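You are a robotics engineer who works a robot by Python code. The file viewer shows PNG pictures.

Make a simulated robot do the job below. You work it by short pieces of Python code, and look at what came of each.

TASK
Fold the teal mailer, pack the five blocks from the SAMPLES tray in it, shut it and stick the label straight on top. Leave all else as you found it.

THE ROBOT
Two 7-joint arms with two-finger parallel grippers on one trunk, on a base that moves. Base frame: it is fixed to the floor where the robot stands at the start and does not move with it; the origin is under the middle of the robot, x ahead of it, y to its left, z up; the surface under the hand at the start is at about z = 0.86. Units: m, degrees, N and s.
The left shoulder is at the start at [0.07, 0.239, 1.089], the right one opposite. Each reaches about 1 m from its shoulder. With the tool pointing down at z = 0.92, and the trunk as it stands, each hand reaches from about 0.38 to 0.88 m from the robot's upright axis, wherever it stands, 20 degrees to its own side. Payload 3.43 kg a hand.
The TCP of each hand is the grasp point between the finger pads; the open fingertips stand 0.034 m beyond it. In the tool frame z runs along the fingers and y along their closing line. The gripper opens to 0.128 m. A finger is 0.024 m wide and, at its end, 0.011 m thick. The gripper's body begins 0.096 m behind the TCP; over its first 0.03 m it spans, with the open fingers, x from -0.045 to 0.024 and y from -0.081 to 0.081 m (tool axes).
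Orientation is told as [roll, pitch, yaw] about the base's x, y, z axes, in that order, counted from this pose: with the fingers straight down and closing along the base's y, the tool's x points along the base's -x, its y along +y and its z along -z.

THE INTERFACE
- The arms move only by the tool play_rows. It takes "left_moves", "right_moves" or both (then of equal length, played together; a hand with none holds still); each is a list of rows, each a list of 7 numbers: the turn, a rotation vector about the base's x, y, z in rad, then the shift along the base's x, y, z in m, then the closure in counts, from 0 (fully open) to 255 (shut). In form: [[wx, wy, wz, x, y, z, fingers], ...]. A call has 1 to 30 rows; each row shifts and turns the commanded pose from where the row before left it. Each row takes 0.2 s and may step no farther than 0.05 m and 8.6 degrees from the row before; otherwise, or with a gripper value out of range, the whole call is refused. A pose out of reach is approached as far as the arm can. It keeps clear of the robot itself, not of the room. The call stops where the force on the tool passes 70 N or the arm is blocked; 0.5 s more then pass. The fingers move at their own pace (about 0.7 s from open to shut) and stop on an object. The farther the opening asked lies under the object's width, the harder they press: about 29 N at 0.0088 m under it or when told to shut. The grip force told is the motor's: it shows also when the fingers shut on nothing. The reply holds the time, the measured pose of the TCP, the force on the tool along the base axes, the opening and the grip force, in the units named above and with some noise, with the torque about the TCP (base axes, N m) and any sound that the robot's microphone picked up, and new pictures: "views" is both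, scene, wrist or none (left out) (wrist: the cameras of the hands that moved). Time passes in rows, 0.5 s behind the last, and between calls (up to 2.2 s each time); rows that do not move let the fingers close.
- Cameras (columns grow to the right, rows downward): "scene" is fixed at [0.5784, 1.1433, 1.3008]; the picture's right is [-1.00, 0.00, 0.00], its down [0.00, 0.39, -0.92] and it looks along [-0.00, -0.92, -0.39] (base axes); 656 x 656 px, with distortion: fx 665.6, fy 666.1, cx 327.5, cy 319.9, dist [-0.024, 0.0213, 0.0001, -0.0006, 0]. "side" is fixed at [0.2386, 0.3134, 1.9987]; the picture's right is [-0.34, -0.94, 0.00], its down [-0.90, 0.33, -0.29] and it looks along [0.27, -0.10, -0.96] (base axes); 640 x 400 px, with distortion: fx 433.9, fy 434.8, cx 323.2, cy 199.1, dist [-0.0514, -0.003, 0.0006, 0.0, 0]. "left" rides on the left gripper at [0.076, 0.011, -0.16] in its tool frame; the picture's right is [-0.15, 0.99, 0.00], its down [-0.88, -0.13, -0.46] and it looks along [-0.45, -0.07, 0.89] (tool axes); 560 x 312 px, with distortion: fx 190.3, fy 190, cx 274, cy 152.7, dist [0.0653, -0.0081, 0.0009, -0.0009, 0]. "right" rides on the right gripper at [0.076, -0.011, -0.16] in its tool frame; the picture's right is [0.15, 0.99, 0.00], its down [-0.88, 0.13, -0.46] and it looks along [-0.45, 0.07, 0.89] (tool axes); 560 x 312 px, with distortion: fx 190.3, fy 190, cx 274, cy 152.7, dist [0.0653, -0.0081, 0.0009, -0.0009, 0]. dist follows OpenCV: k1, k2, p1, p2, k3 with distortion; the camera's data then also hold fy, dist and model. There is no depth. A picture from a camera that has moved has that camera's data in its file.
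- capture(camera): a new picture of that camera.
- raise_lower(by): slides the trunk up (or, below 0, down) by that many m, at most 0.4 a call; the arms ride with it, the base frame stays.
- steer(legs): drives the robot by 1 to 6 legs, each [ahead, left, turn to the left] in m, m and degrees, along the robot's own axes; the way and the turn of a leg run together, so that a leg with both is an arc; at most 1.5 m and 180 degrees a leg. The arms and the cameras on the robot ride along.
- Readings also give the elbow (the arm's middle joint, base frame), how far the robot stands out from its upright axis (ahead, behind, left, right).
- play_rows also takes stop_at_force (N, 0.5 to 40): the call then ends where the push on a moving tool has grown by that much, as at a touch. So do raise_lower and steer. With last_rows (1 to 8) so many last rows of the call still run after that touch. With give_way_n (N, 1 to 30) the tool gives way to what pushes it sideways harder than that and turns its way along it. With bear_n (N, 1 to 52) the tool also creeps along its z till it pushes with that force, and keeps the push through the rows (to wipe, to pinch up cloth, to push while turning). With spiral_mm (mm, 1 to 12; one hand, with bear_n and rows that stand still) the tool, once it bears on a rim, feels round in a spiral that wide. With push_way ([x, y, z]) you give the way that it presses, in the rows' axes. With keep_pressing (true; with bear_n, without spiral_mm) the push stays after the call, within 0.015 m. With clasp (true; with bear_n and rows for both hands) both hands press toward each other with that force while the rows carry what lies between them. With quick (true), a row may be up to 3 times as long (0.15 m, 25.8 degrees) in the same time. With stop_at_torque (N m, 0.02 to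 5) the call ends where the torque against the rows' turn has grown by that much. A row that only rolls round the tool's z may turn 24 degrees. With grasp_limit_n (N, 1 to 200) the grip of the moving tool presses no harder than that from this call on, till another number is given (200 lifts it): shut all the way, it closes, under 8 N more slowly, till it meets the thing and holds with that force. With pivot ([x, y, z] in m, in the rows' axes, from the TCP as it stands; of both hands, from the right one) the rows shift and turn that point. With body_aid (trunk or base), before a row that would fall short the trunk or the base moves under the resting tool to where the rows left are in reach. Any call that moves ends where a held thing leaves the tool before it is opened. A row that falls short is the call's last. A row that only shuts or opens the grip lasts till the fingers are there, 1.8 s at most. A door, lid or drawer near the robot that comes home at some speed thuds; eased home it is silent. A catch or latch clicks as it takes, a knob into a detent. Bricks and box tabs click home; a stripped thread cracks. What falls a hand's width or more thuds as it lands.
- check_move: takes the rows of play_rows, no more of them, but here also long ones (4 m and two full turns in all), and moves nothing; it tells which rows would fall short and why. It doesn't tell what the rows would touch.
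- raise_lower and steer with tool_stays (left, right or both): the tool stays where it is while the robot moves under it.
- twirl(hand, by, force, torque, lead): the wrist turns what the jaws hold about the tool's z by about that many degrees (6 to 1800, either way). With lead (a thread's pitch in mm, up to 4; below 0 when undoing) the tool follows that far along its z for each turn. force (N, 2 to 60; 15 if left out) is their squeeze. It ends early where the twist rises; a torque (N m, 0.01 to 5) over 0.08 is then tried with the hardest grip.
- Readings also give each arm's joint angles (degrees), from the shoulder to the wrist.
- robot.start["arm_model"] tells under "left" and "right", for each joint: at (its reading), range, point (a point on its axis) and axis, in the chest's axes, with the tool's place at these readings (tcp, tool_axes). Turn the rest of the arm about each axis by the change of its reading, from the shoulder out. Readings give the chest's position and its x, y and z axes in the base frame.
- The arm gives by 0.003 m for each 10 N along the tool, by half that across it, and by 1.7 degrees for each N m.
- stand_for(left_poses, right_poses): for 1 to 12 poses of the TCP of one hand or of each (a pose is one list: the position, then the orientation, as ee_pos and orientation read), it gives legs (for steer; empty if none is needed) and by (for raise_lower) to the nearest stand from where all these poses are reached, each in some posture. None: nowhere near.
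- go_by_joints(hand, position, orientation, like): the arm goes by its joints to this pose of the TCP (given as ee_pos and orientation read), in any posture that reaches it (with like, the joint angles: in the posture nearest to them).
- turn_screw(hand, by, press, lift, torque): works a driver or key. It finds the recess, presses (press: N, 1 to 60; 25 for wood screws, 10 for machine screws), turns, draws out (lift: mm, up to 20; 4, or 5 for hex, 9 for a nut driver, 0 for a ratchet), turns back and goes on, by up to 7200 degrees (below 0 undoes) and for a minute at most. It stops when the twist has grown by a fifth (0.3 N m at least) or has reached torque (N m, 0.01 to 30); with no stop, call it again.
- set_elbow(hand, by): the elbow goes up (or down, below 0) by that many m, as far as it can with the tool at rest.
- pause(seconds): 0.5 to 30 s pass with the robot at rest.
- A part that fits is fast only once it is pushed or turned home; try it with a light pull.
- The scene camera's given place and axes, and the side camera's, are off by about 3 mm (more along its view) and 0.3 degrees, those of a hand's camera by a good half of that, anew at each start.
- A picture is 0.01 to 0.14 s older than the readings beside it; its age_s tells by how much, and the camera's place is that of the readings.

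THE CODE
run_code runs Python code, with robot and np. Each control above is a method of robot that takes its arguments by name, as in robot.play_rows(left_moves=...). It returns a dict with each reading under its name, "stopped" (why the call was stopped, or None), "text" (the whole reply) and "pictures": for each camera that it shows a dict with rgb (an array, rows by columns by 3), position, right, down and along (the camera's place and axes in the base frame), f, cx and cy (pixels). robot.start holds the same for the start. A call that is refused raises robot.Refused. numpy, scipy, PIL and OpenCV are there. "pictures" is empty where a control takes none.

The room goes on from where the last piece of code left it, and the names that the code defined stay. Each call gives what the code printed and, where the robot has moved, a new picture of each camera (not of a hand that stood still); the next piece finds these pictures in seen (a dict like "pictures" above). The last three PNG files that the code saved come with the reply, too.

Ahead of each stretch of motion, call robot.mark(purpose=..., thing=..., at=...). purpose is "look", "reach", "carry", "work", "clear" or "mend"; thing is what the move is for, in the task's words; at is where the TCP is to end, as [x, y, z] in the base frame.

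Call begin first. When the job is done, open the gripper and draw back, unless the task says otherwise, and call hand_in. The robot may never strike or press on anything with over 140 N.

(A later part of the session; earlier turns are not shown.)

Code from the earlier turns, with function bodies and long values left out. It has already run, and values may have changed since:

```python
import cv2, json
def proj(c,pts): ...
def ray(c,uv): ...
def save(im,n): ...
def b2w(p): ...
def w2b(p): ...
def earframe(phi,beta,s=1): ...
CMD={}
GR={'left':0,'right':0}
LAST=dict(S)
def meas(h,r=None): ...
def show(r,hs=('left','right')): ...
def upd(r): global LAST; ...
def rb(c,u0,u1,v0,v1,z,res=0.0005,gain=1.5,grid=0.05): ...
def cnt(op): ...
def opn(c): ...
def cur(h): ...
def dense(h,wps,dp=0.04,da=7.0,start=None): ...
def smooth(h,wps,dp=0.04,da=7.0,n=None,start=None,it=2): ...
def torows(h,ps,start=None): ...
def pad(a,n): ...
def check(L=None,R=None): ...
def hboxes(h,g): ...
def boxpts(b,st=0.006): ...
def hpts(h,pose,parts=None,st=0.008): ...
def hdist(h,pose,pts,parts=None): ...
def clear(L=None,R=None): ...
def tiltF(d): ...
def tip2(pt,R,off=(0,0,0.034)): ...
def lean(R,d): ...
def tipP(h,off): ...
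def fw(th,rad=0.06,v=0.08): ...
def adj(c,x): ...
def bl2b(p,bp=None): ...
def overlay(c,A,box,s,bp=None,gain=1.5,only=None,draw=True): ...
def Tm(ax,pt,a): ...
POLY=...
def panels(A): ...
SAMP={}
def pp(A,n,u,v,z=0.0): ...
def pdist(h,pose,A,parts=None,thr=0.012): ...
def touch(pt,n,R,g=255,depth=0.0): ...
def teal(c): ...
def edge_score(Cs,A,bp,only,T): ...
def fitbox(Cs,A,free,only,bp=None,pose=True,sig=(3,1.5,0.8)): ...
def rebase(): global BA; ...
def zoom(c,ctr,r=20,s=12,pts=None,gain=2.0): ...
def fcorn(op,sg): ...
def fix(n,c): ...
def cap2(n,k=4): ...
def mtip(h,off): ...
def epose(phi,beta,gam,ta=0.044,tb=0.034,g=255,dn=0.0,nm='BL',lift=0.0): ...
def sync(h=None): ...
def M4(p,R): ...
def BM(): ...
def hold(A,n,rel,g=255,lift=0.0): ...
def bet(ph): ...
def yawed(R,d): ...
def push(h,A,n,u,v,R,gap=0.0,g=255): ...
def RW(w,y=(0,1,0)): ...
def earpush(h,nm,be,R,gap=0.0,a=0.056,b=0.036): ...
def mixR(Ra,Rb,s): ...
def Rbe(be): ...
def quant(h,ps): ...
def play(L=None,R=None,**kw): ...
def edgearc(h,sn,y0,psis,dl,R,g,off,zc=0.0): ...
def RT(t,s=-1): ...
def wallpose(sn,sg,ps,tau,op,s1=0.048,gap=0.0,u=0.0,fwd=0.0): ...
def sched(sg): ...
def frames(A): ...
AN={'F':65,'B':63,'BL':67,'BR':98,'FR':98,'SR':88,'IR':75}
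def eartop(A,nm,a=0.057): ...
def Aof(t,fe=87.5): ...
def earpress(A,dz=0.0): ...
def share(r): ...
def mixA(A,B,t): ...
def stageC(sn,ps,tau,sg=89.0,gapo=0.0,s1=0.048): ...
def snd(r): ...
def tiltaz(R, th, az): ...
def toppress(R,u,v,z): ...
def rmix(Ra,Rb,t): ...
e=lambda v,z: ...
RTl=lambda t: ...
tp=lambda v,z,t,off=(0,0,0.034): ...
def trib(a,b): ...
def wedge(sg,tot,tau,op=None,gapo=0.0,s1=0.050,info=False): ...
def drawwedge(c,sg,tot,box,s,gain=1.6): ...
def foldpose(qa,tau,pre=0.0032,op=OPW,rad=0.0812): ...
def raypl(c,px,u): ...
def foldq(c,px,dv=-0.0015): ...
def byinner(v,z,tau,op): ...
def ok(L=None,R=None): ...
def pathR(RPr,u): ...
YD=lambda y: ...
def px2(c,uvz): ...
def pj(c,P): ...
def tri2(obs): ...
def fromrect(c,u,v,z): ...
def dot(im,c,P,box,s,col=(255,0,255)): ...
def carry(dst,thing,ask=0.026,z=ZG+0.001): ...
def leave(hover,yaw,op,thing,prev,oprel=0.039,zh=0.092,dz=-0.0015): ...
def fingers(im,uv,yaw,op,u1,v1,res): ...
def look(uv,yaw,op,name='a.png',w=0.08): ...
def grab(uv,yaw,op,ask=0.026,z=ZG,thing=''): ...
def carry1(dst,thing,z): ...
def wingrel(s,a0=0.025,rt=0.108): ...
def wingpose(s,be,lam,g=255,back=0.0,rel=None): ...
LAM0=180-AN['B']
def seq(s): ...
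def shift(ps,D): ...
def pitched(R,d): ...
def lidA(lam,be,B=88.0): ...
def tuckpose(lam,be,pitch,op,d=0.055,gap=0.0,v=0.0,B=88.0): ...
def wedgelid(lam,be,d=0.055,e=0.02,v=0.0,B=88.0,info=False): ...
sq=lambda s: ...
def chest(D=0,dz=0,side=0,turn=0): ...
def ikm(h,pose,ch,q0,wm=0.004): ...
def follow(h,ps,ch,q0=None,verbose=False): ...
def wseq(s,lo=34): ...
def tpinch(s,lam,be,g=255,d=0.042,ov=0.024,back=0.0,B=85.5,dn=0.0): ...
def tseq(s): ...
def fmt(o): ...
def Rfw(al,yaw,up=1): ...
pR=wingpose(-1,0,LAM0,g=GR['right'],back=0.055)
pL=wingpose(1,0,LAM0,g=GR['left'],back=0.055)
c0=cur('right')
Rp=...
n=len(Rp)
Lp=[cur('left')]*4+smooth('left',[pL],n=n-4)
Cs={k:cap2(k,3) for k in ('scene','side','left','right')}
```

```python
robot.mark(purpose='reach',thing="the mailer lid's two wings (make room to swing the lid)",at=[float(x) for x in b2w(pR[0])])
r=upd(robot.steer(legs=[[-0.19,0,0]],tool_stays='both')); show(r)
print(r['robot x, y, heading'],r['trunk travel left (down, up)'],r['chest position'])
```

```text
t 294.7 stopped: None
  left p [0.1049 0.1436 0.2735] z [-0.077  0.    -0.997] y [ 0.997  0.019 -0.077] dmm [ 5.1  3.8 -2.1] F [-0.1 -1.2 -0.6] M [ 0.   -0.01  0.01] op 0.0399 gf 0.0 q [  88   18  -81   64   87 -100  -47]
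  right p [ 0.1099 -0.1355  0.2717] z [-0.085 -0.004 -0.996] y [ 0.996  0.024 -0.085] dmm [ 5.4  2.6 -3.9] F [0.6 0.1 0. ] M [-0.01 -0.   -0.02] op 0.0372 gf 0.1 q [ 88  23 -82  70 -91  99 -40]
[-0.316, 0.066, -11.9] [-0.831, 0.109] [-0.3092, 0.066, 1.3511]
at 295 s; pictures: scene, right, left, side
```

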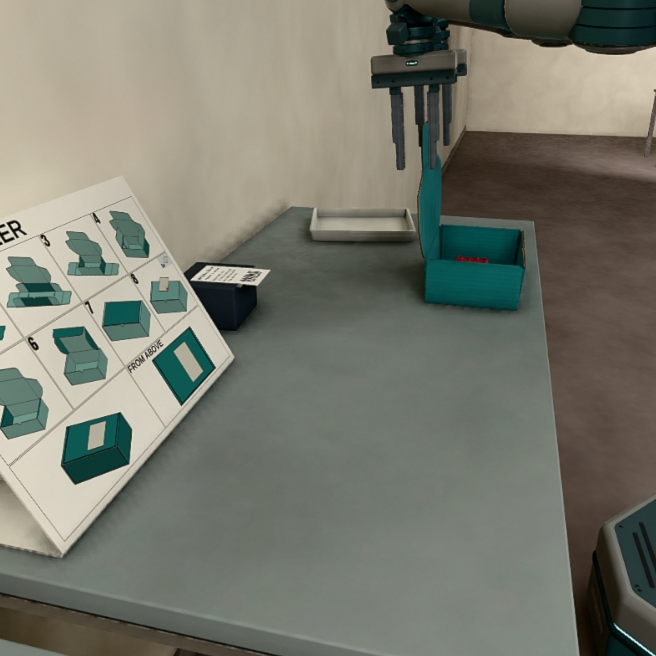

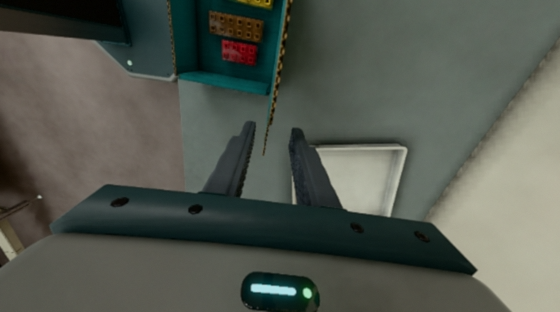

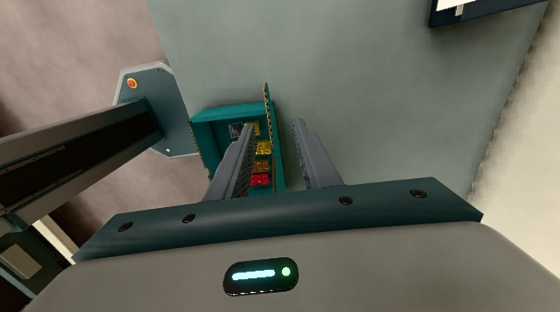

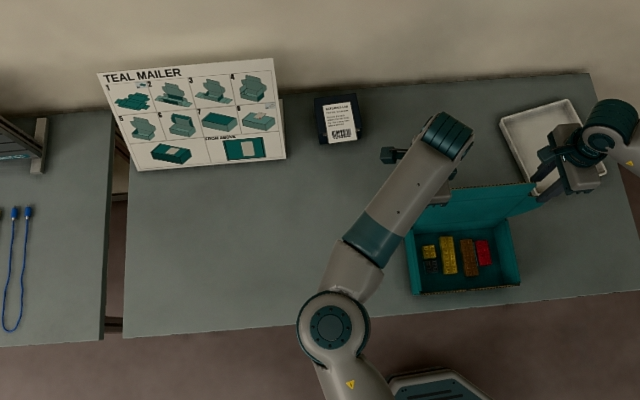

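```python
for h in ('left','right'): CMD[h]=meas(h)
Cs={k:cap2(k,3) for k in ('scene','side','left','right')}
A2,bp2=fitbox(Cs,AN,['lid','tuck'],['lid','tuck','WL','WR','SL','SR','F'])
A3,bp3=fitbox({k:Cs[k] for k in ('left','right')},AN,['lid'],['lid','WL','WR','SL','SR','F'])
BP=np.array([0.0012,-0.0014,1.1])
save(np.vstack([overlay(Cs['left'],AN,(170,60,350,210),5,only=['lid','WL','WR','SL','SR','F']),overlay(Cs['right'],AN,(160,0,340,170),5,only=['lid','WL','WR','SL','SR','F'])]),'a.png')
def wpath(s,lo=42):
    ps=[wingpose(s,b,LAM0) for b in np.linspace(0,98,14)[1:]]
    for l in np.linspace(LAM0,lo,10)[1:]: ps.append(wingpose(s,float(np.interp(l,[lo,52],[91,98])),l))
    return ps
L1=[wingpose(1,0,LAM0)]+wpath(1); R1=[wingpose(-1,0,LAM0)]+wpath(-1)
print(len(L1),ok(L1,R1)); clear(L1,R1)
```

```text
bp [ 0.0027 -0.003   0.8254] {'F': 85.5, 'B': 85.5, 'BL': 90, 'BR': 90, 'FR': 90, 'SR': 90, 'IR': 180, 'FL': 90, 'SL': 90, 'IL': 180, 'lid': np.float64(0.0), 'tuck': np.float64(-0.0), 'WL': 0, 'WR': 0}
bp [0.0027 0.0037 1.4331] {'F': 85.5, 'B': 85.5, 'BL': 90, 'BR': 90, 'FR': 90, 'SR': 90, 'IR': 180, 'FL': 90, 'SL': 90, 'IL': 180, 'lid': np.float64(0.4), 'tuck': 0, 'WL': 0, 'WR': 0}
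23 (True, 'every row is in reach')
hand-hand (0.0544, 'body') row 13 lowest body {'left': np.float64(0.185), 'right': np.float64(0.185)}
at 295 s; pictures: scene, side, a.png
```

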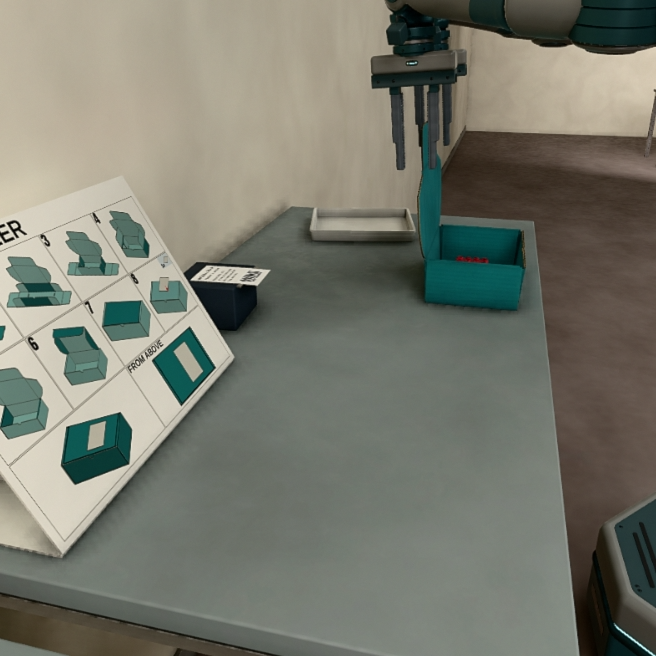

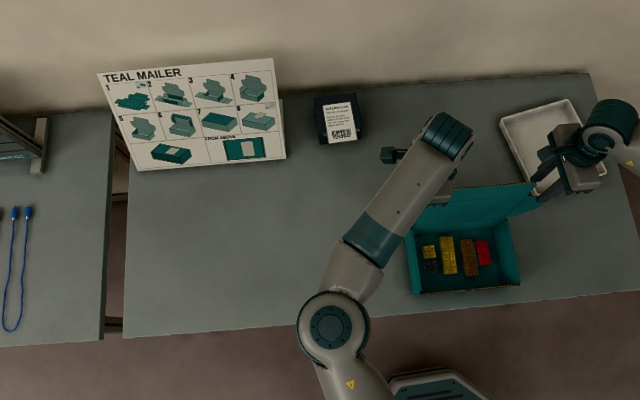

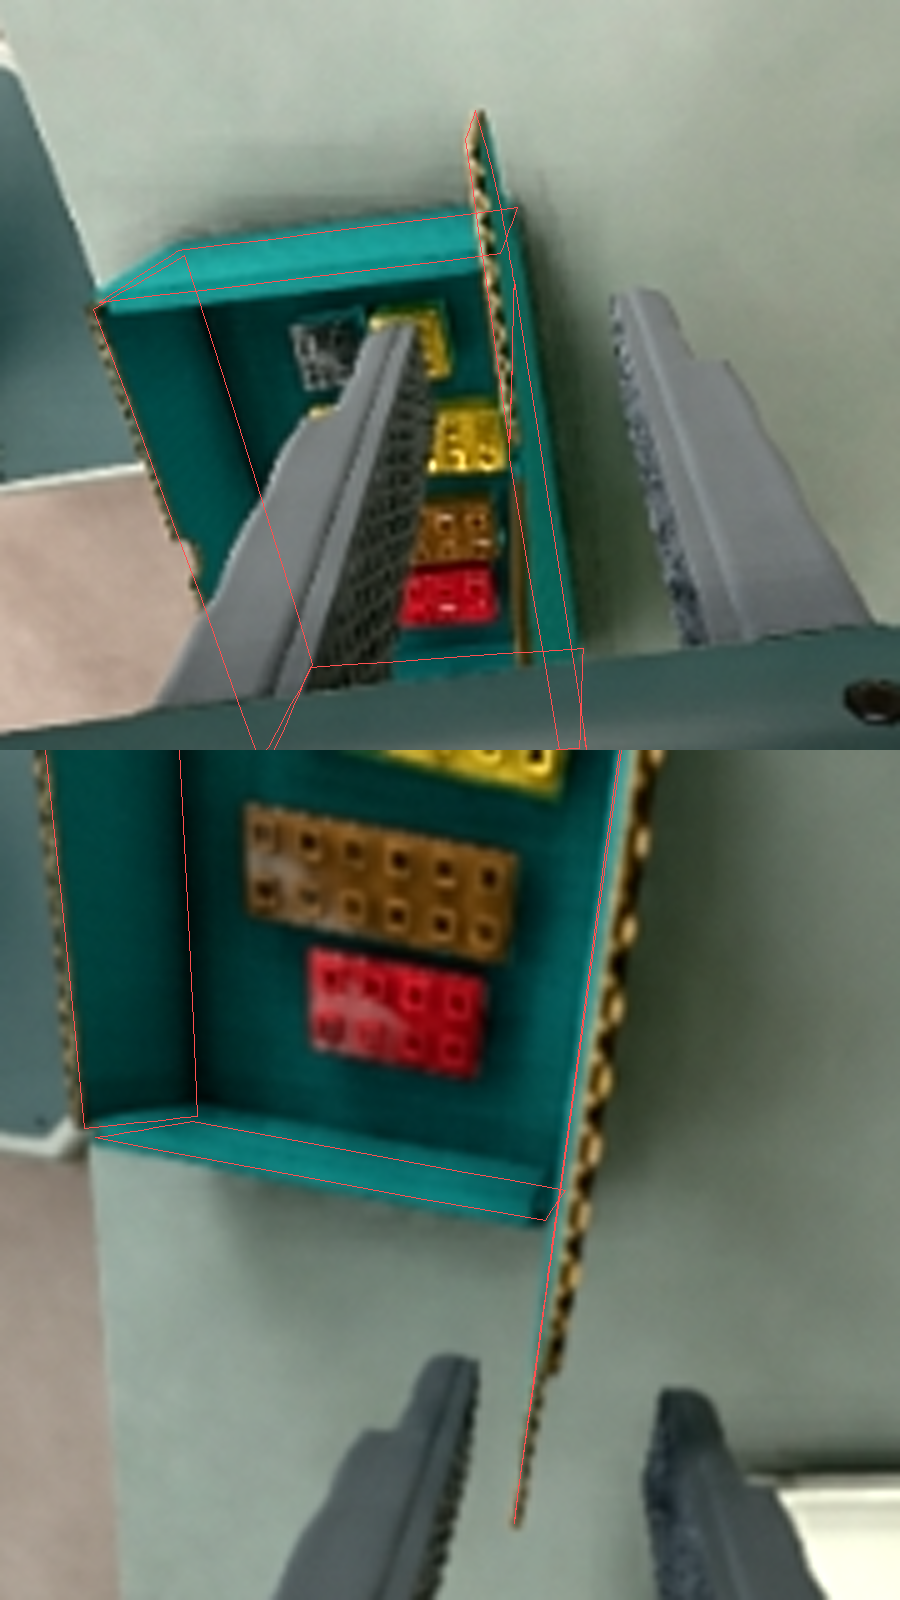

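```python
g2=cnt(0.022)
wL=wingpose(1,0,LAM0); wR=wingpose(-1,0,LAM0)
robot.mark(purpose='reach',thing="the mailer lid's two wings",at=[float(x) for x in b2w(wR[0])])
Lp=[wingpose(1,0,LAM0,g=GR['left'],back=0.028),wingpose(1,0,LAM0,g=g2,back=0.004),wingpose(1,0,LAM0,g=g2),wL]
Rp=[wingpose(-1,0,LAM0,g=GR['right'],back=0.028),wingpose(-1,0,LAM0,g=g2,back=0.004),wingpose(-1,0,LAM0,g=g2),wR]
r=play(L=Lp,R=Rp,grasp_limit_n=14)
if not r['stopped'] and r['left_opening']<0.006 and r['right_opening']<0.006:
    Lp=wpath(1)[:13]; Rp=wpath(-1)[:13]
    robot.mark(purpose='work',thing="fold the lid's wings inward",at=[float(x) for x in b2w(Rp[-1][0])])
    r=play(L=Lp,R=Rp)
Cs={k:cap2(k,3) for k in ('scene','side','left','right')}
A={**AN,'WL':98,'WR':98}
save(np.vstack([overlay(Cs[k],A,(0,0,560,312),2,only=['lid','tuck','WL','WR','SL','SR','F']) for k in ('left','right')]),'a.png')
save(overlay(Cs['scene'],A,(340,60,580,340),4,only=['lid','tuck','WL','WR','SL','SR','F']),'b.png')
```

```text
t 297.3 stopped: None
  left p [0.0958 0.1382 0.2215] z [-0.082 -0.001 -0.997] y [ 0.996  0.017 -0.082] dmm [ 0.6 -1.2  0.7] F [-0.5 -2.1 -0.6] M [ 0.07 -0.    0.  ] op 0.002 gf 15.7 q [ 83  18 -82  66  85 -96 -46]
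  right p [ 0.0998 -0.1381  0.2205] z [-0.078 -0.003 -0.997] y [ 0.997  0.017 -0.078] dmm [-0.8  0.4 -0.3] F [-0.1  2.9  0.9] M [-0.15  0.1   0.  ] op 0.0023 gf 15.0 q [ 84  24 -83  73 -94  95 -39]
   ["left joints allow a turn about the tool's z of: [120.0, -220.0]", "right joints allow a turn about the tool's z of: [210.0, -130.0]"]
t 301.0 stopped: None
  left p [0.0686 0.1113 0.2245] z [-0.081 -0.002 -0.997] y [-0.157  0.987  0.01 ] dmm [-1.9  0.3  1.7] F [ 0.1  0.  -1. ] M [ 0.04 -0.03 -0.07] op 0.002 gf 15.1 q [ 81  18 -78  73  82 -99  59]
  right p [ 0.0751 -0.1109  0.2228] z [-0.083 -0.001 -0.997] y [-0.116 -0.993  0.01 ] dmm [0.3 0.1 0. ] F [0.2 0.1 0.6] M [-0.02  0.01  0.05] op 0.0023 gf 15.2 q [ 82  24 -80  78 -95  97  65]
   ["left joints allow a turn about the tool's z of: [230.0, -110.0]", "right joints allow a turn about the tool's z of: [110.0, -230.0]"]
at 301 s; pictures: scene, right, left, side, a.png, b.png
```

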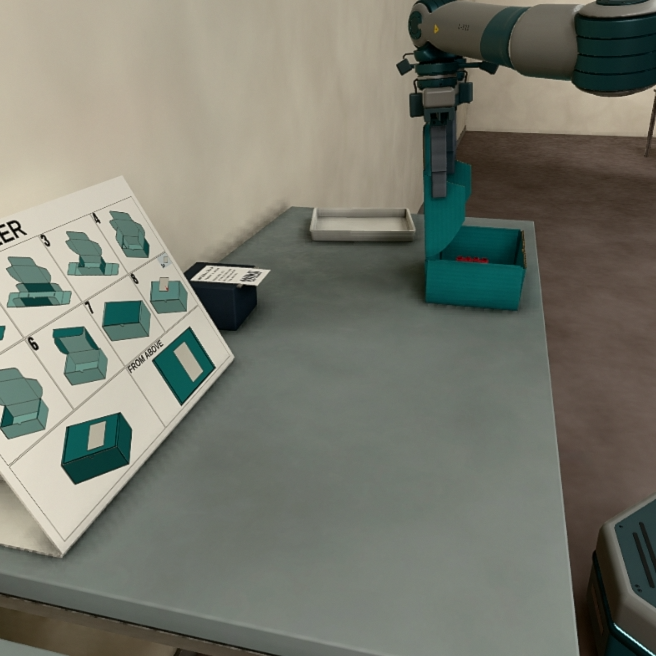

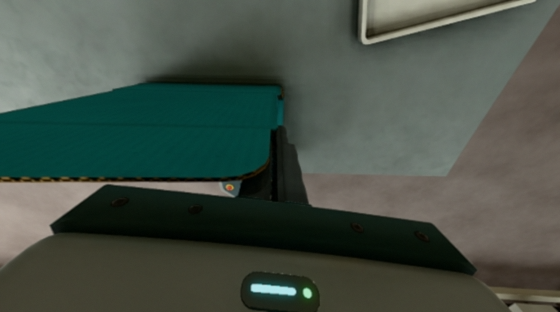

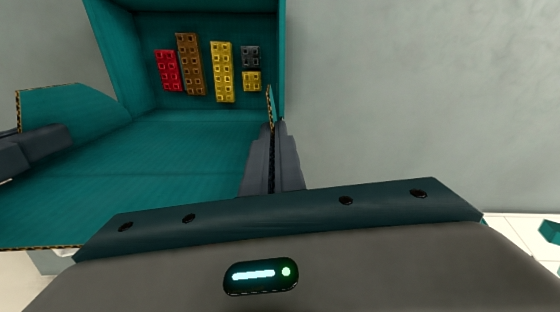

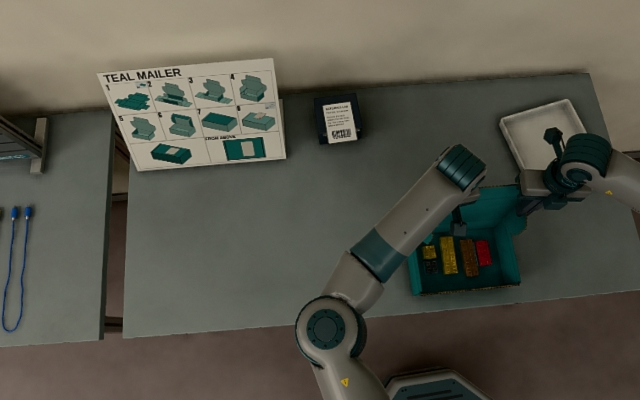

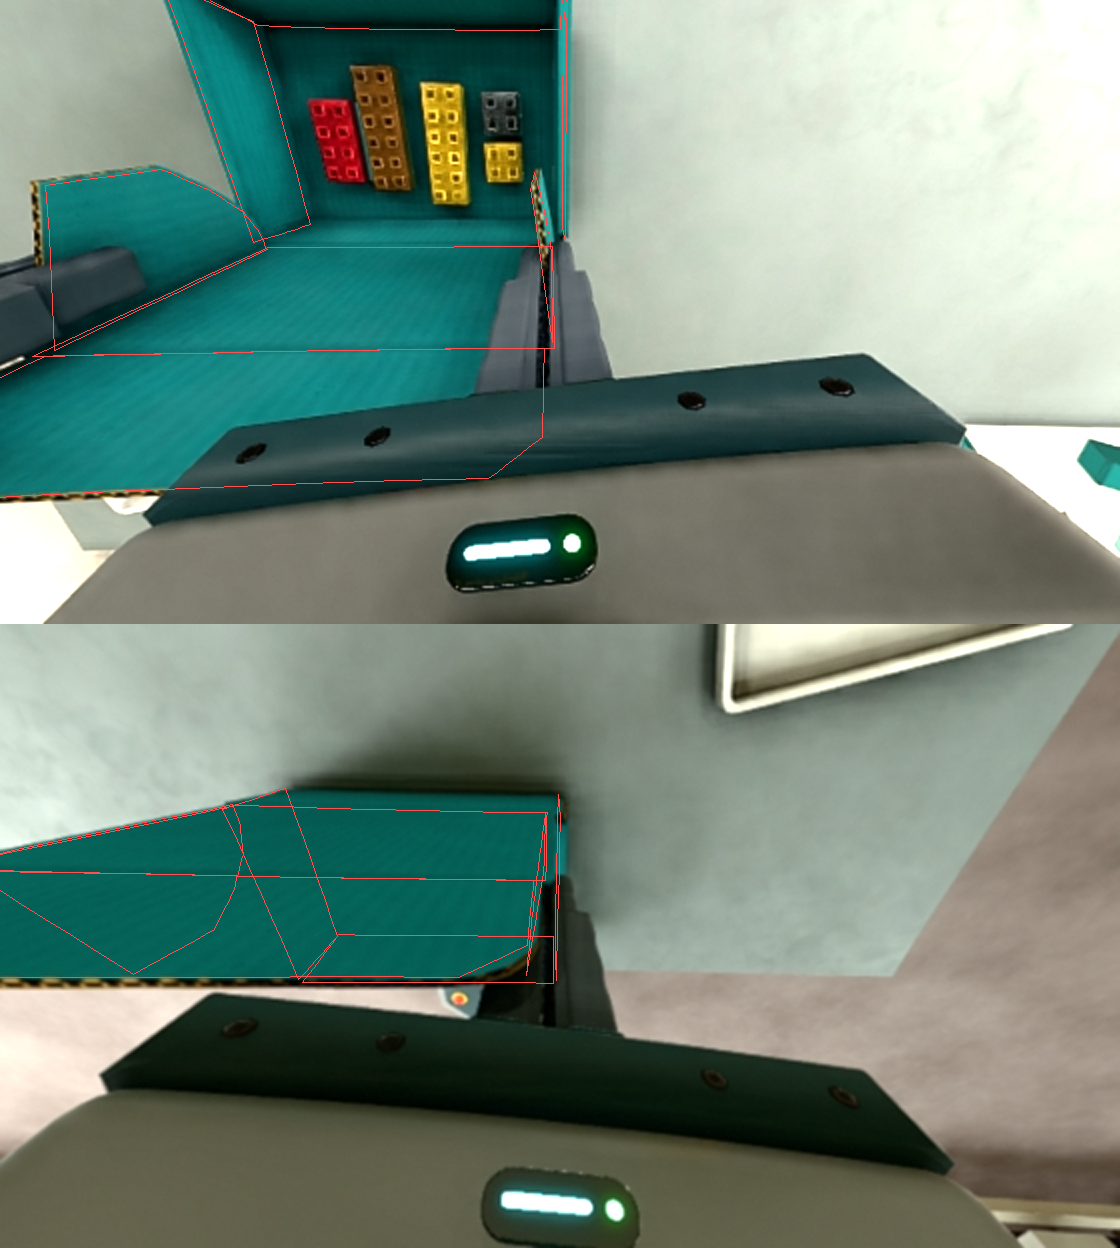

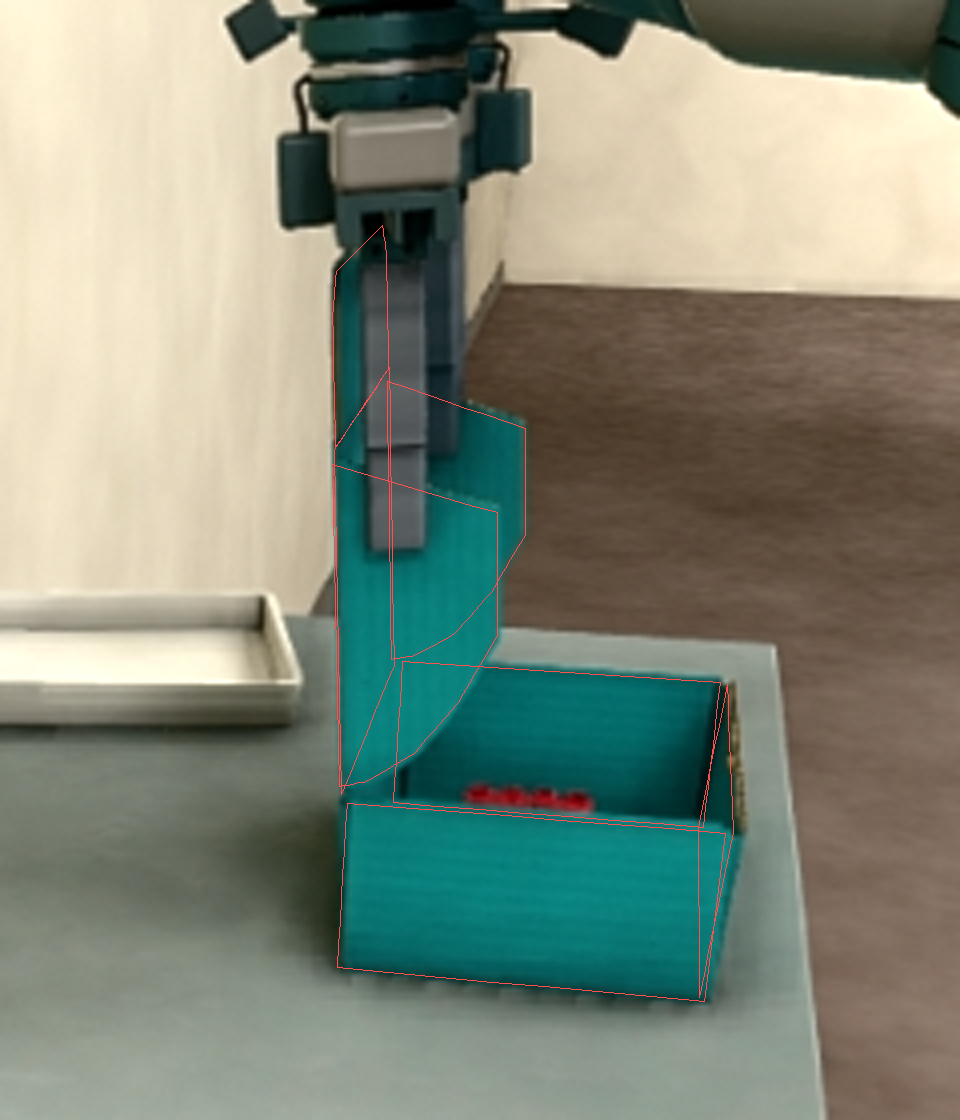

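```python
CsW=Cs
Lp=wpath(1)[13:]; Rp=wpath(-1)[13:]
robot.mark(purpose='work',thing="swing the lid down, wings inside the walls",at=[float(x) for x in b2w(Rp[-1][0])])
r=play(L=Lp,R=Rp)
Cs={k:cap2(k,4) for k in ('scene','side','left','right')}
A=lidA(42,0,85.5)
save(np.vstack([overlay(Cs[k],A,(0,0,560,312),2,only=['lid','tuck','WL','WR','SL','SR','F']) for k in ('left','right')]),'a.png')
save(overlay(Cs['scene'],A,(380,100,620,340),4,only=['lid','tuck','WL','WR','SL','SR','F']),'b.png')
save(overlay(Cs['side'],A,(340,150,600,350),4,only=['lid','tuck','WL','WR','SL','SR','F']),'c.png')
```

```text
t 303.3 stopped: None
  left p [-0.0405  0.1116  0.1571] z [ 0.742  0.012 -0.67 ] y [-0.031  0.999 -0.016] dmm [-2.  -0.3  1.6] F [ 0.6  0.7 -0.3] M [-0.02  0.09 -0.01] op 0.002 gf 15.5 q [ 68  33 -96 128  16 -91  96]
  right p [-0.0352 -0.1172  0.1576] z [ 0.742  0.015 -0.67 ] y [ 0.004 -1.    -0.018] dmm [-1.  -1.   2.1] F [ 0.6 -1.3  4.6] M [-0.07 -0.22 -0.02] op 0.0023 gf 15.1 q [  70   34 -100  130 -163   96  103]
   ["left joints allow a turn about the tool's z of: [310.0, -160.0]", "right joints allow a turn about the tool's z of: [70.0, -320.0]"]
at 303 s; pictures: scene, right, left, side, a.png, b.png, c.png
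```

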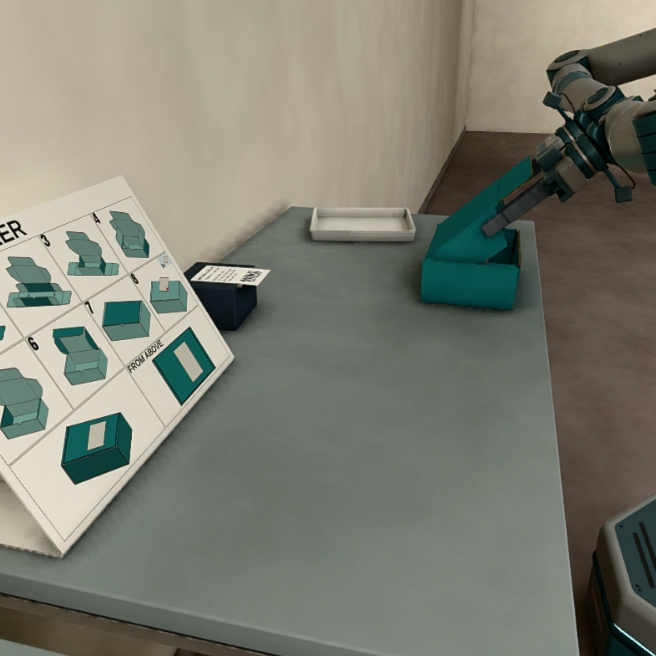

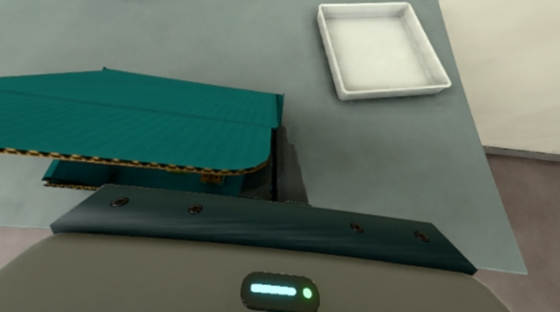

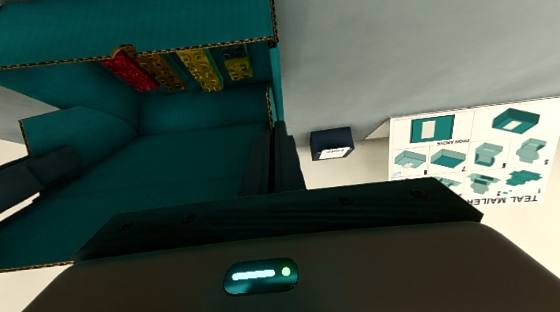

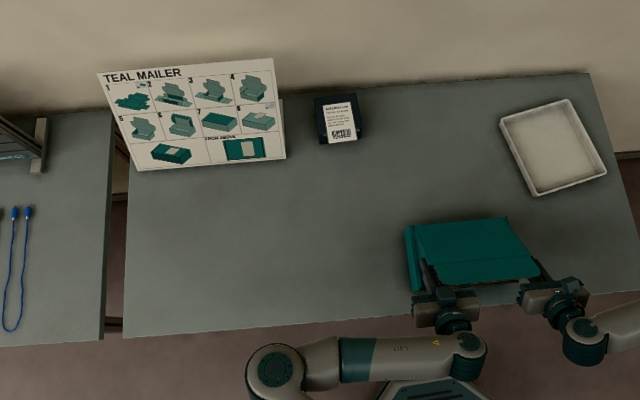

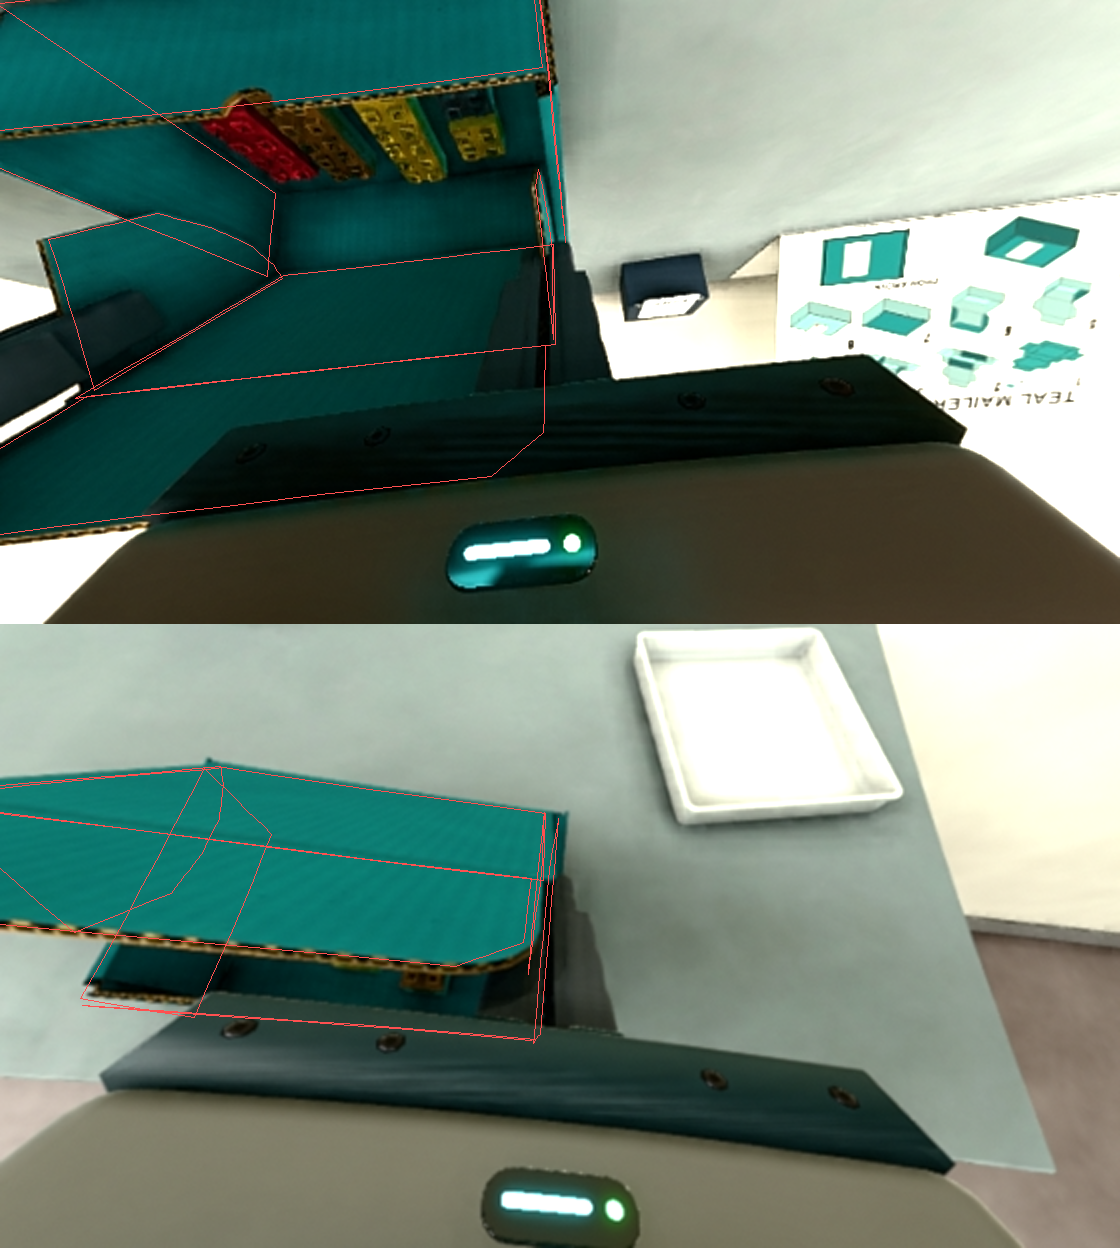

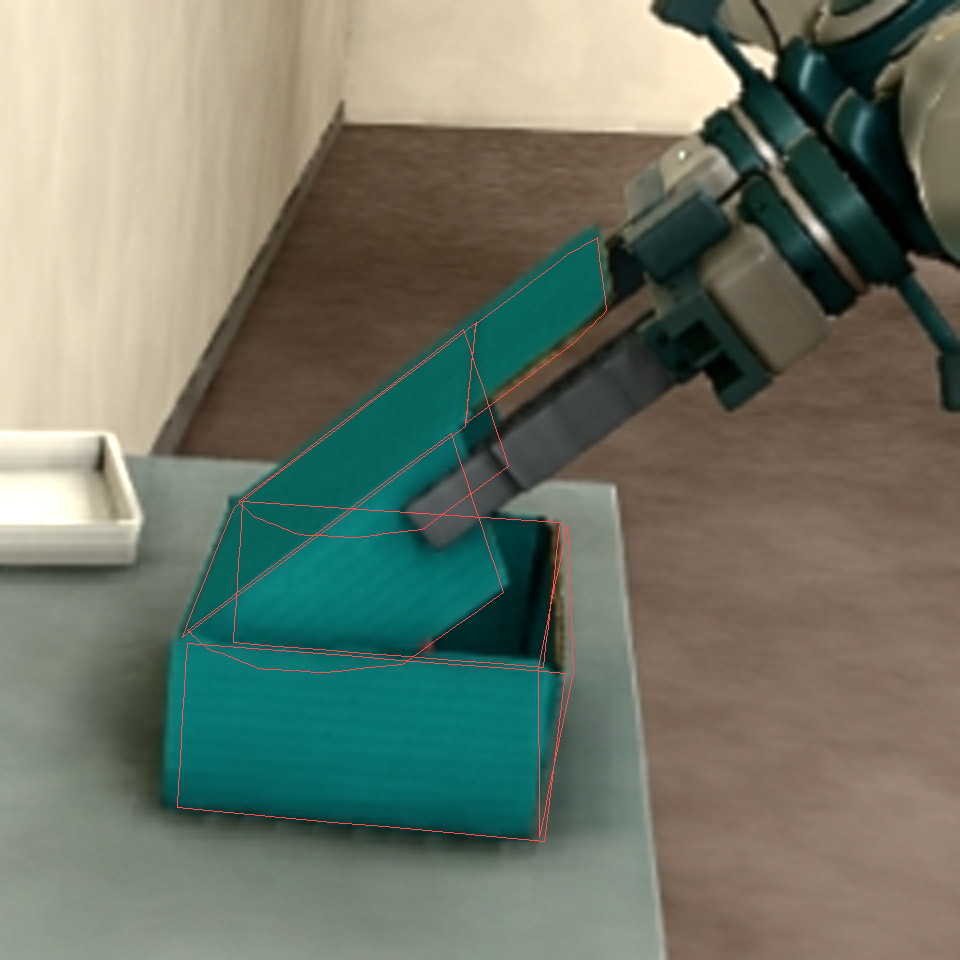

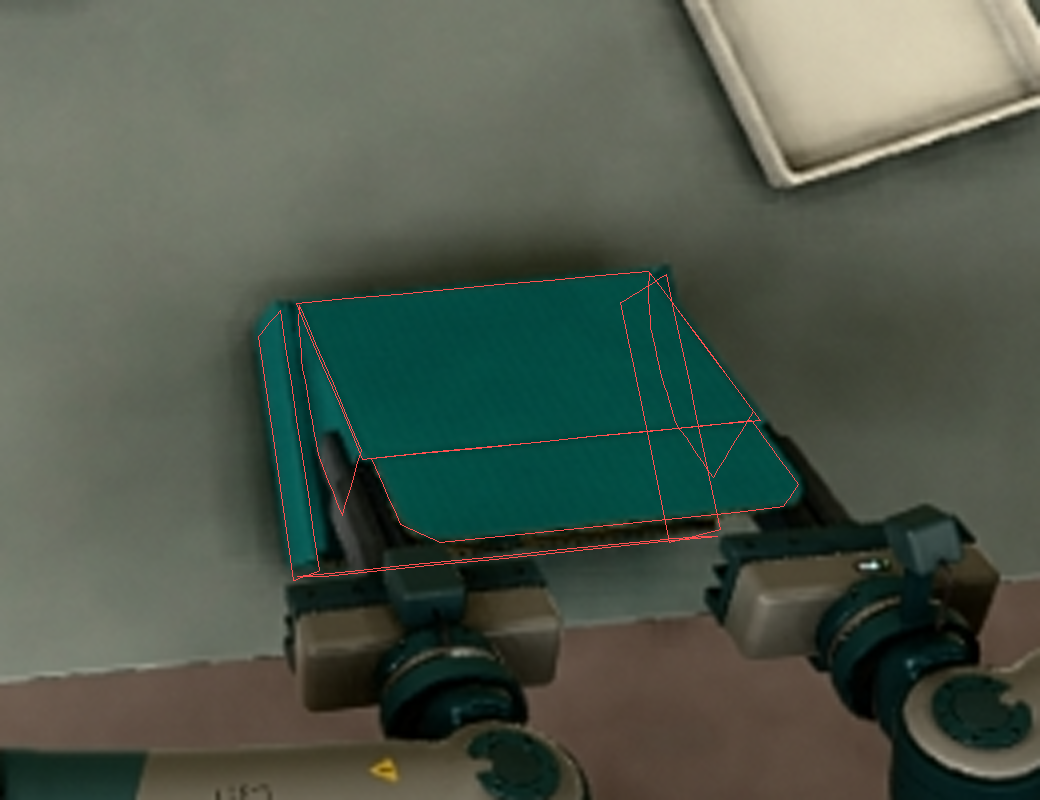

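```python
CsL=Cs
A=lidA(42,0,90)
A2,bp2=fitbox(Cs,A,['B','lid','F'],['lid','tuck','SL','SR','F','B'],bp=[0.007,-0.001,1.1])
print('lam',180-A2['B']-A2['lid'])
# rectify the right wing as the left camera saw it, in the wing's own flat coordinates
def flatview(c,A,n,u0,u1,v0,v1,z=0.003,res=0.00025,gain=1.6,bp=None,poly=True):
    M=frames(A)[n]; U,V=np.meshgrid(np.arange(u0,u1,res),np.arange(v0,v1,res))
    P=np.c_[U.ravel(),V.ravel(),np.full(U.size,z),np.ones(U.size)]@M.T
    uv=proj(c,b2w(bl2b(P[:,:3],bp))).astype(np.float32)
    im=np.clip(cv2.remap(c.get('fl',c['rgb']).astype(np.float32),uv[:,0].reshape(U.shape),uv[:,1].reshape(U.shape),cv2.INTER_CUBIC)*gain,0,255).astype(np.uint8).copy()
    for u in np.arange(np.ceil(u0*100)/100,u1,0.01):
        x=int((u-u0)/res); cv2.line(im,(x,0),(x,8),(255,255,0),1); cv2.putText(im,'%d'%round(u*100),(x-8,20),0,0.35,(255,255,0))
    for v in np.arange(np.ceil(v0*100)/100,v1,0.01):
        y=int((v-v0)/res); cv2.line(im,(0,y),(8,y),(255,255,0),1); cv2.putText(im,'%d'%round(v*100),(10,y+4),0,0.35,(255,255,0))
    if poly:
        q=(np.array(POLY[n])-[u0,v0])/res; cv2.polylines(im,[np.round(q).astype(np.int32)],True,(255,80,80),1)
    return im
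Aw={**AN,'WL':98,'WR':98}
a=flatview(CsW['left'],Aw,'WR',0.2,0.34,-0.2,-0.10,gain=1.8)
b=flatview(CsW['scene'],Aw,'WL',0.2,0.34,0.10,0.2,z=0,gain=1.8)
Al={**A2,'WL':91,'WR':91}
c_=flatview(CsL['left'],Al,'WR',0.2,0.34,-0.2,-0.10,gain=3,bp=bp2)
d_=flatview(CsL['scene'],Al,'WL',0.2,0.34,0.10,0.2,z=0,gain=1.8,bp=bp2)
hh=min(x.shape[0] for x in (a,b,c_,d_))
save(np.vstack([np.hstack([a[:hh],b[:hh]]),np.hstack([c_[:hh],d_[:hh]])]),'a.png')
save(overlay(Cs['scene'],A2,(400,140,560,320),6,bp=bp2,only=['lid','tuck','WL','SL','SR','F']),'b.png')
save(np.vstack([overlay(Cs[k],A2,(0,0,320,230),3,bp=bp2,gain=2,only=['lid','tuck','WL','WR','SL','SR','F']) for k in ('left','right')]),'c.png')
```

```text
bp [1.4800e-02 6.0000e-04 1.3317e+00] {'F': np.float64(83.0), 'B': np.float64(94.2), 'BL': 90, 'BR': 90, 'FR': 90, 'SR': 90, 'IR': 180, 'FL': 90, 'SL': 90, 'IL': 180, 'lid': np.float64(43.3), 'tuck': 0, 'WL': 90, 'WR': 90}
lam 42.563887150068396
at 303 s; pictures: a.png, b.png, c.png
```

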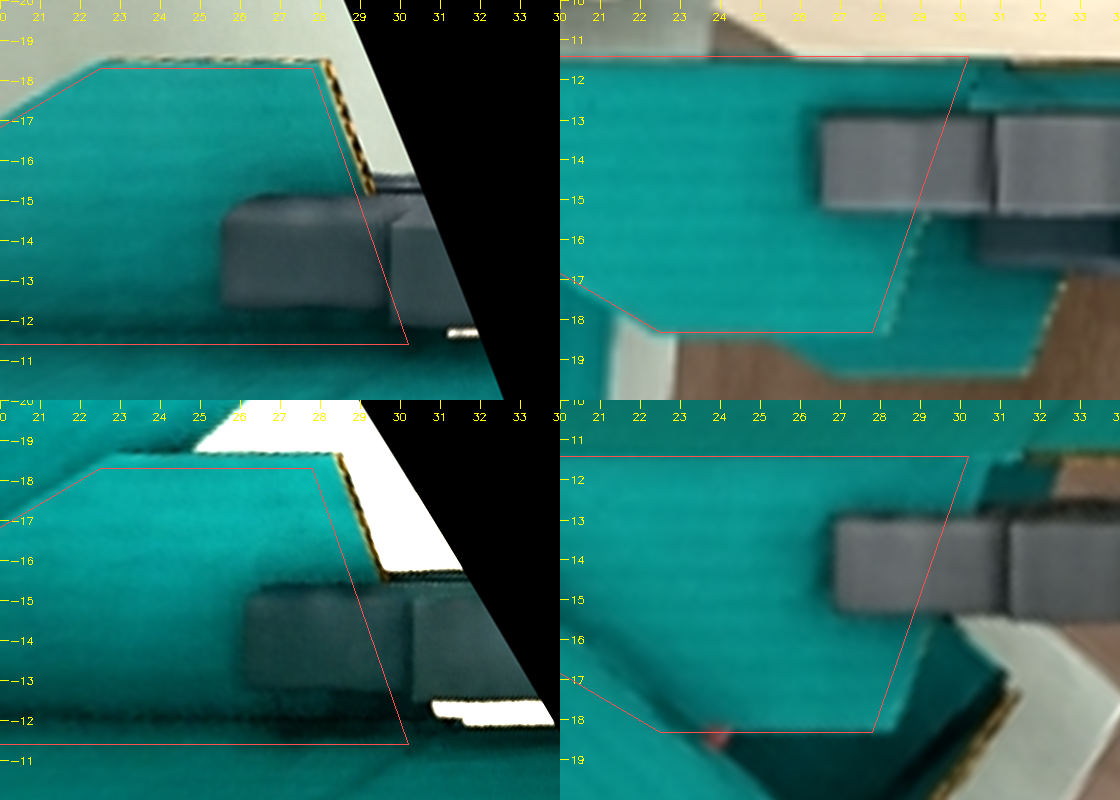

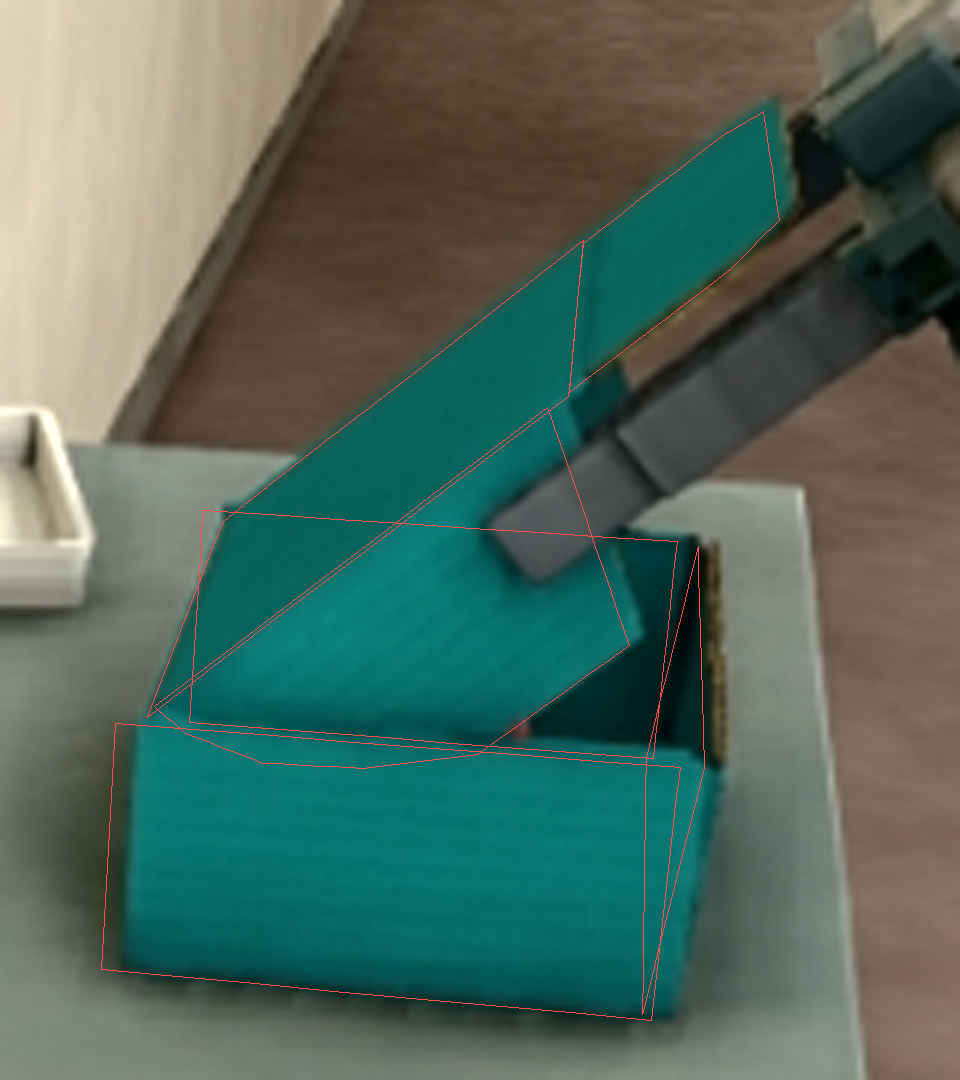

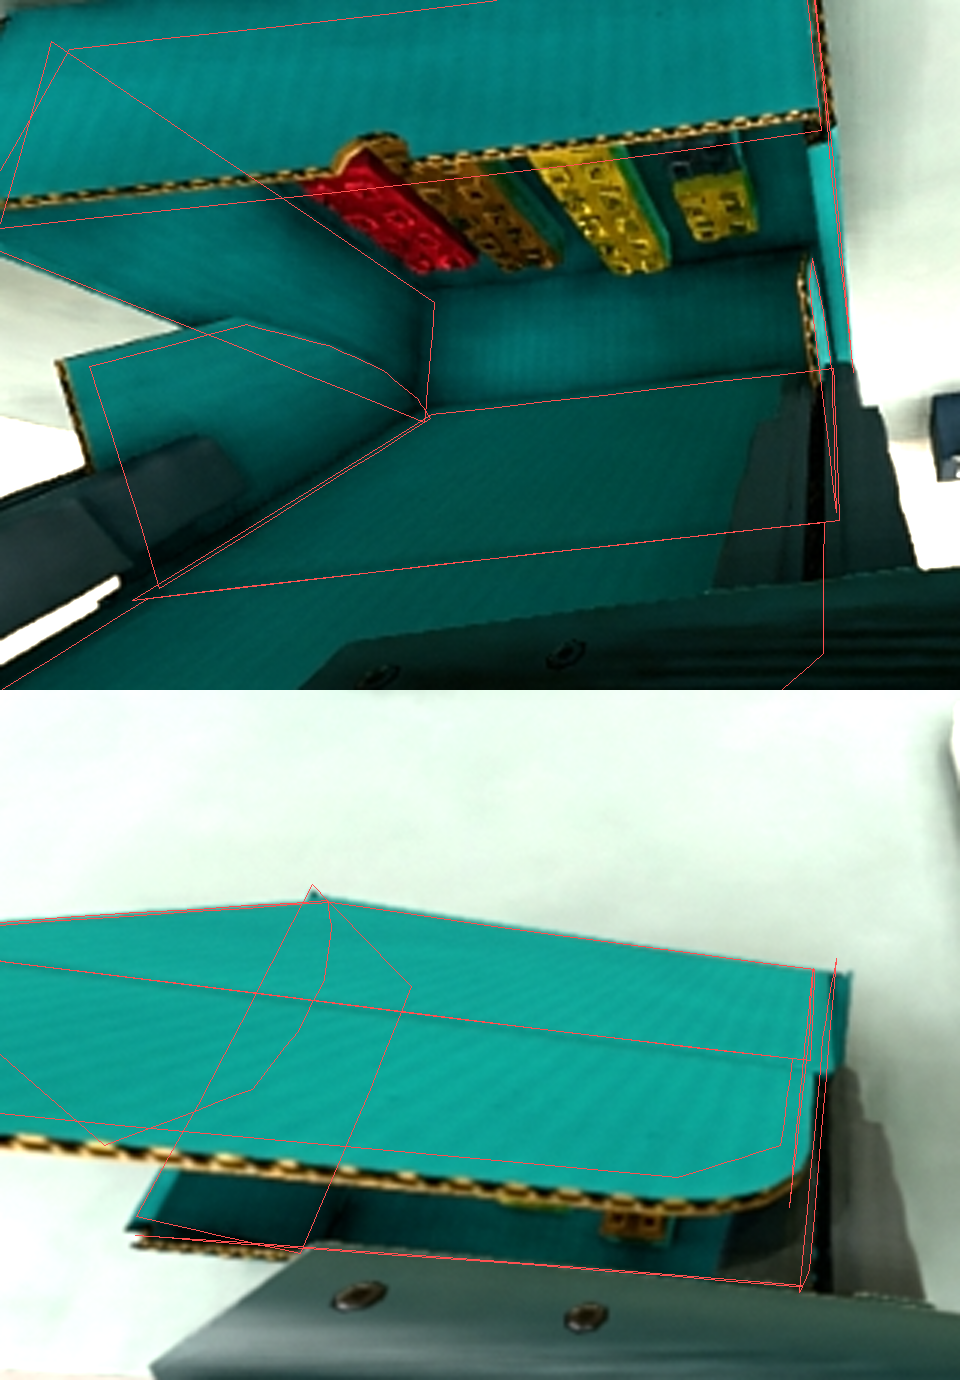

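```python
POLY['WL']=[(0.16,0.114),(0.162,0.126),(0.174,0.147),(0.196,0.166),(0.225,0.184),(0.281,0.184),(0.3045,0.114)]
POLY['WR']=[(u,-v) for u,v in POLY['WL']]
print(type(SAMP),SAMP['WL'].shape, SAMP['WL'][:3])
from matplotlib.path import Path as _P
```

```text
<class 'dict'> (415, 4) [[0.165  0.119  0.0015 1.    ]
 [0.17   0.119  0.0015 1.    ]
 [0.175  0.119  0.0015 1.    ]]
Traceback (most recent call last):
  File "code151", line 5, in <module>
    from matplotlib.path import Path as _P
ModuleNotFoundError: No module named 'matplotlib'
at 303 s; pictures: none, as the robot has not moved
```

```python
for n in ('WL','WR'):
    P=np.array(POLY[n]); e=np.vstack([np.linspace(P[i],P[(i+1)%len(P)],30) for i in range(len(P))])
    SAMP[n]=np.vstack([SAMP[n],np.c_[e,np.full(len(e),0.0015),np.ones(len(e))]])
BP=np.array([0.0058,-0.0012,1.1]); BB=90.2
A=lidA(42.3,0,BB)
save(overlay(CsL['scene'],A,(400,140,560,320),6,only=['lid','tuck','WL','SL','SR','F']),'b.png')
save(np.vstack([overlay(CsL[k],A,(0,0,320,230),3,gain=2,only=['lid','tuck','WL','WR','SL','SR','F']) for k in ('left','right')]),'c.png')
DP=0.054
def topinch(s,lam=42.3,bk=0.042):
    h='left' if s>0 else 'right'; p,R,g=cur(h); go=cnt(0.016); g3=cnt(0.03)
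    P1=(p-R[:,2]*bk,R,go); P3=tpinch(s,lam,0,g3,d=DP,back=0.042,B=BB); P4=tpinch(s,lam,0,g3,d=DP,B=BB)
    P2=(P1[0]+[0,s*0.062,0]-R[:,2]*0.0,rmix(R,P3[1],0.25),g3)
    return [(p,R,go)]+smooth(h,[P1,P2,P3,P4],dp=0.03,da=8,it=1,start=(p,R,go))
for s,h in ((1,'left'),(-1,'right')):
    ps=topinch(s); fold=[tpinch(s,l,b,d=DP,B=BB) for l,b in zip(np.linspace(42,31,7)[1:],np.linspace(0,91,7)[1:])]
    print(h,len(ps),[pdist(h,x,A,thr=0.004) for x in ps])
    print(ok(**{('L' if s>0 else 'R'):ps+fold}))
    o=follow(h,ps+fold,chest()); print(fmt(o)); print(o[len(ps)-1][0].round(0),o[-1][0].round(0))
```

```text
left 19 [{}, {}, {'WL': (0.0037, 'tip-')}, {}, {}, {}, {}, {}, {}, {}, {}, {}, {}, {}, {}, {}, {}, {}, {}]
(True, 'every row is in reach')
[(16, 4), (12, 4), (8, 4), (7, 4), (7, 4), (8, 4), (10, 4), (12, 4), (15, 4), (19, 4), (23, 4), (27, 4), (15, 7), (13, 7), (10, 7), (8, 7), (6, 7), (7, 7), (8, 7), (16, 3), (15, 5), (15, 5), (15, 5), (15, 5), (15, 5)]
[  90.   41. -137.   93. -142.  -58.  163.] [  74.   38. -129.   80. -148.  -62.   60.]
right 19 [{}, {}, {'WR': (0.0037, 'tip-')}, {}, {}, {}, {}, {}, {}, {}, {}, {}, {}, {}, {}, {}, {}, {}, {}]
(True, 'every row is in reach')
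[(6, 5), (9, 5), (6, 4), (6, 4), (7, 4), (9, 4), (11, 4), (14, 4), (17, 4), (21, 4), (24, 4), (28, 4), (31, 4), (35, 4), (38, 4), (41, 4), (44, 4), (46, 4), (45, 4), (44, 4), (45, 4), (47, 4), (50, 4), (53, 4), (57, 4)]
[ 50.  55. -77.  99.  -9.  44.  19.] [ 27.  43. -51.  86. -31.  56. -76.]
at 303 s; pictures: scene, side, b.png, c.png
```

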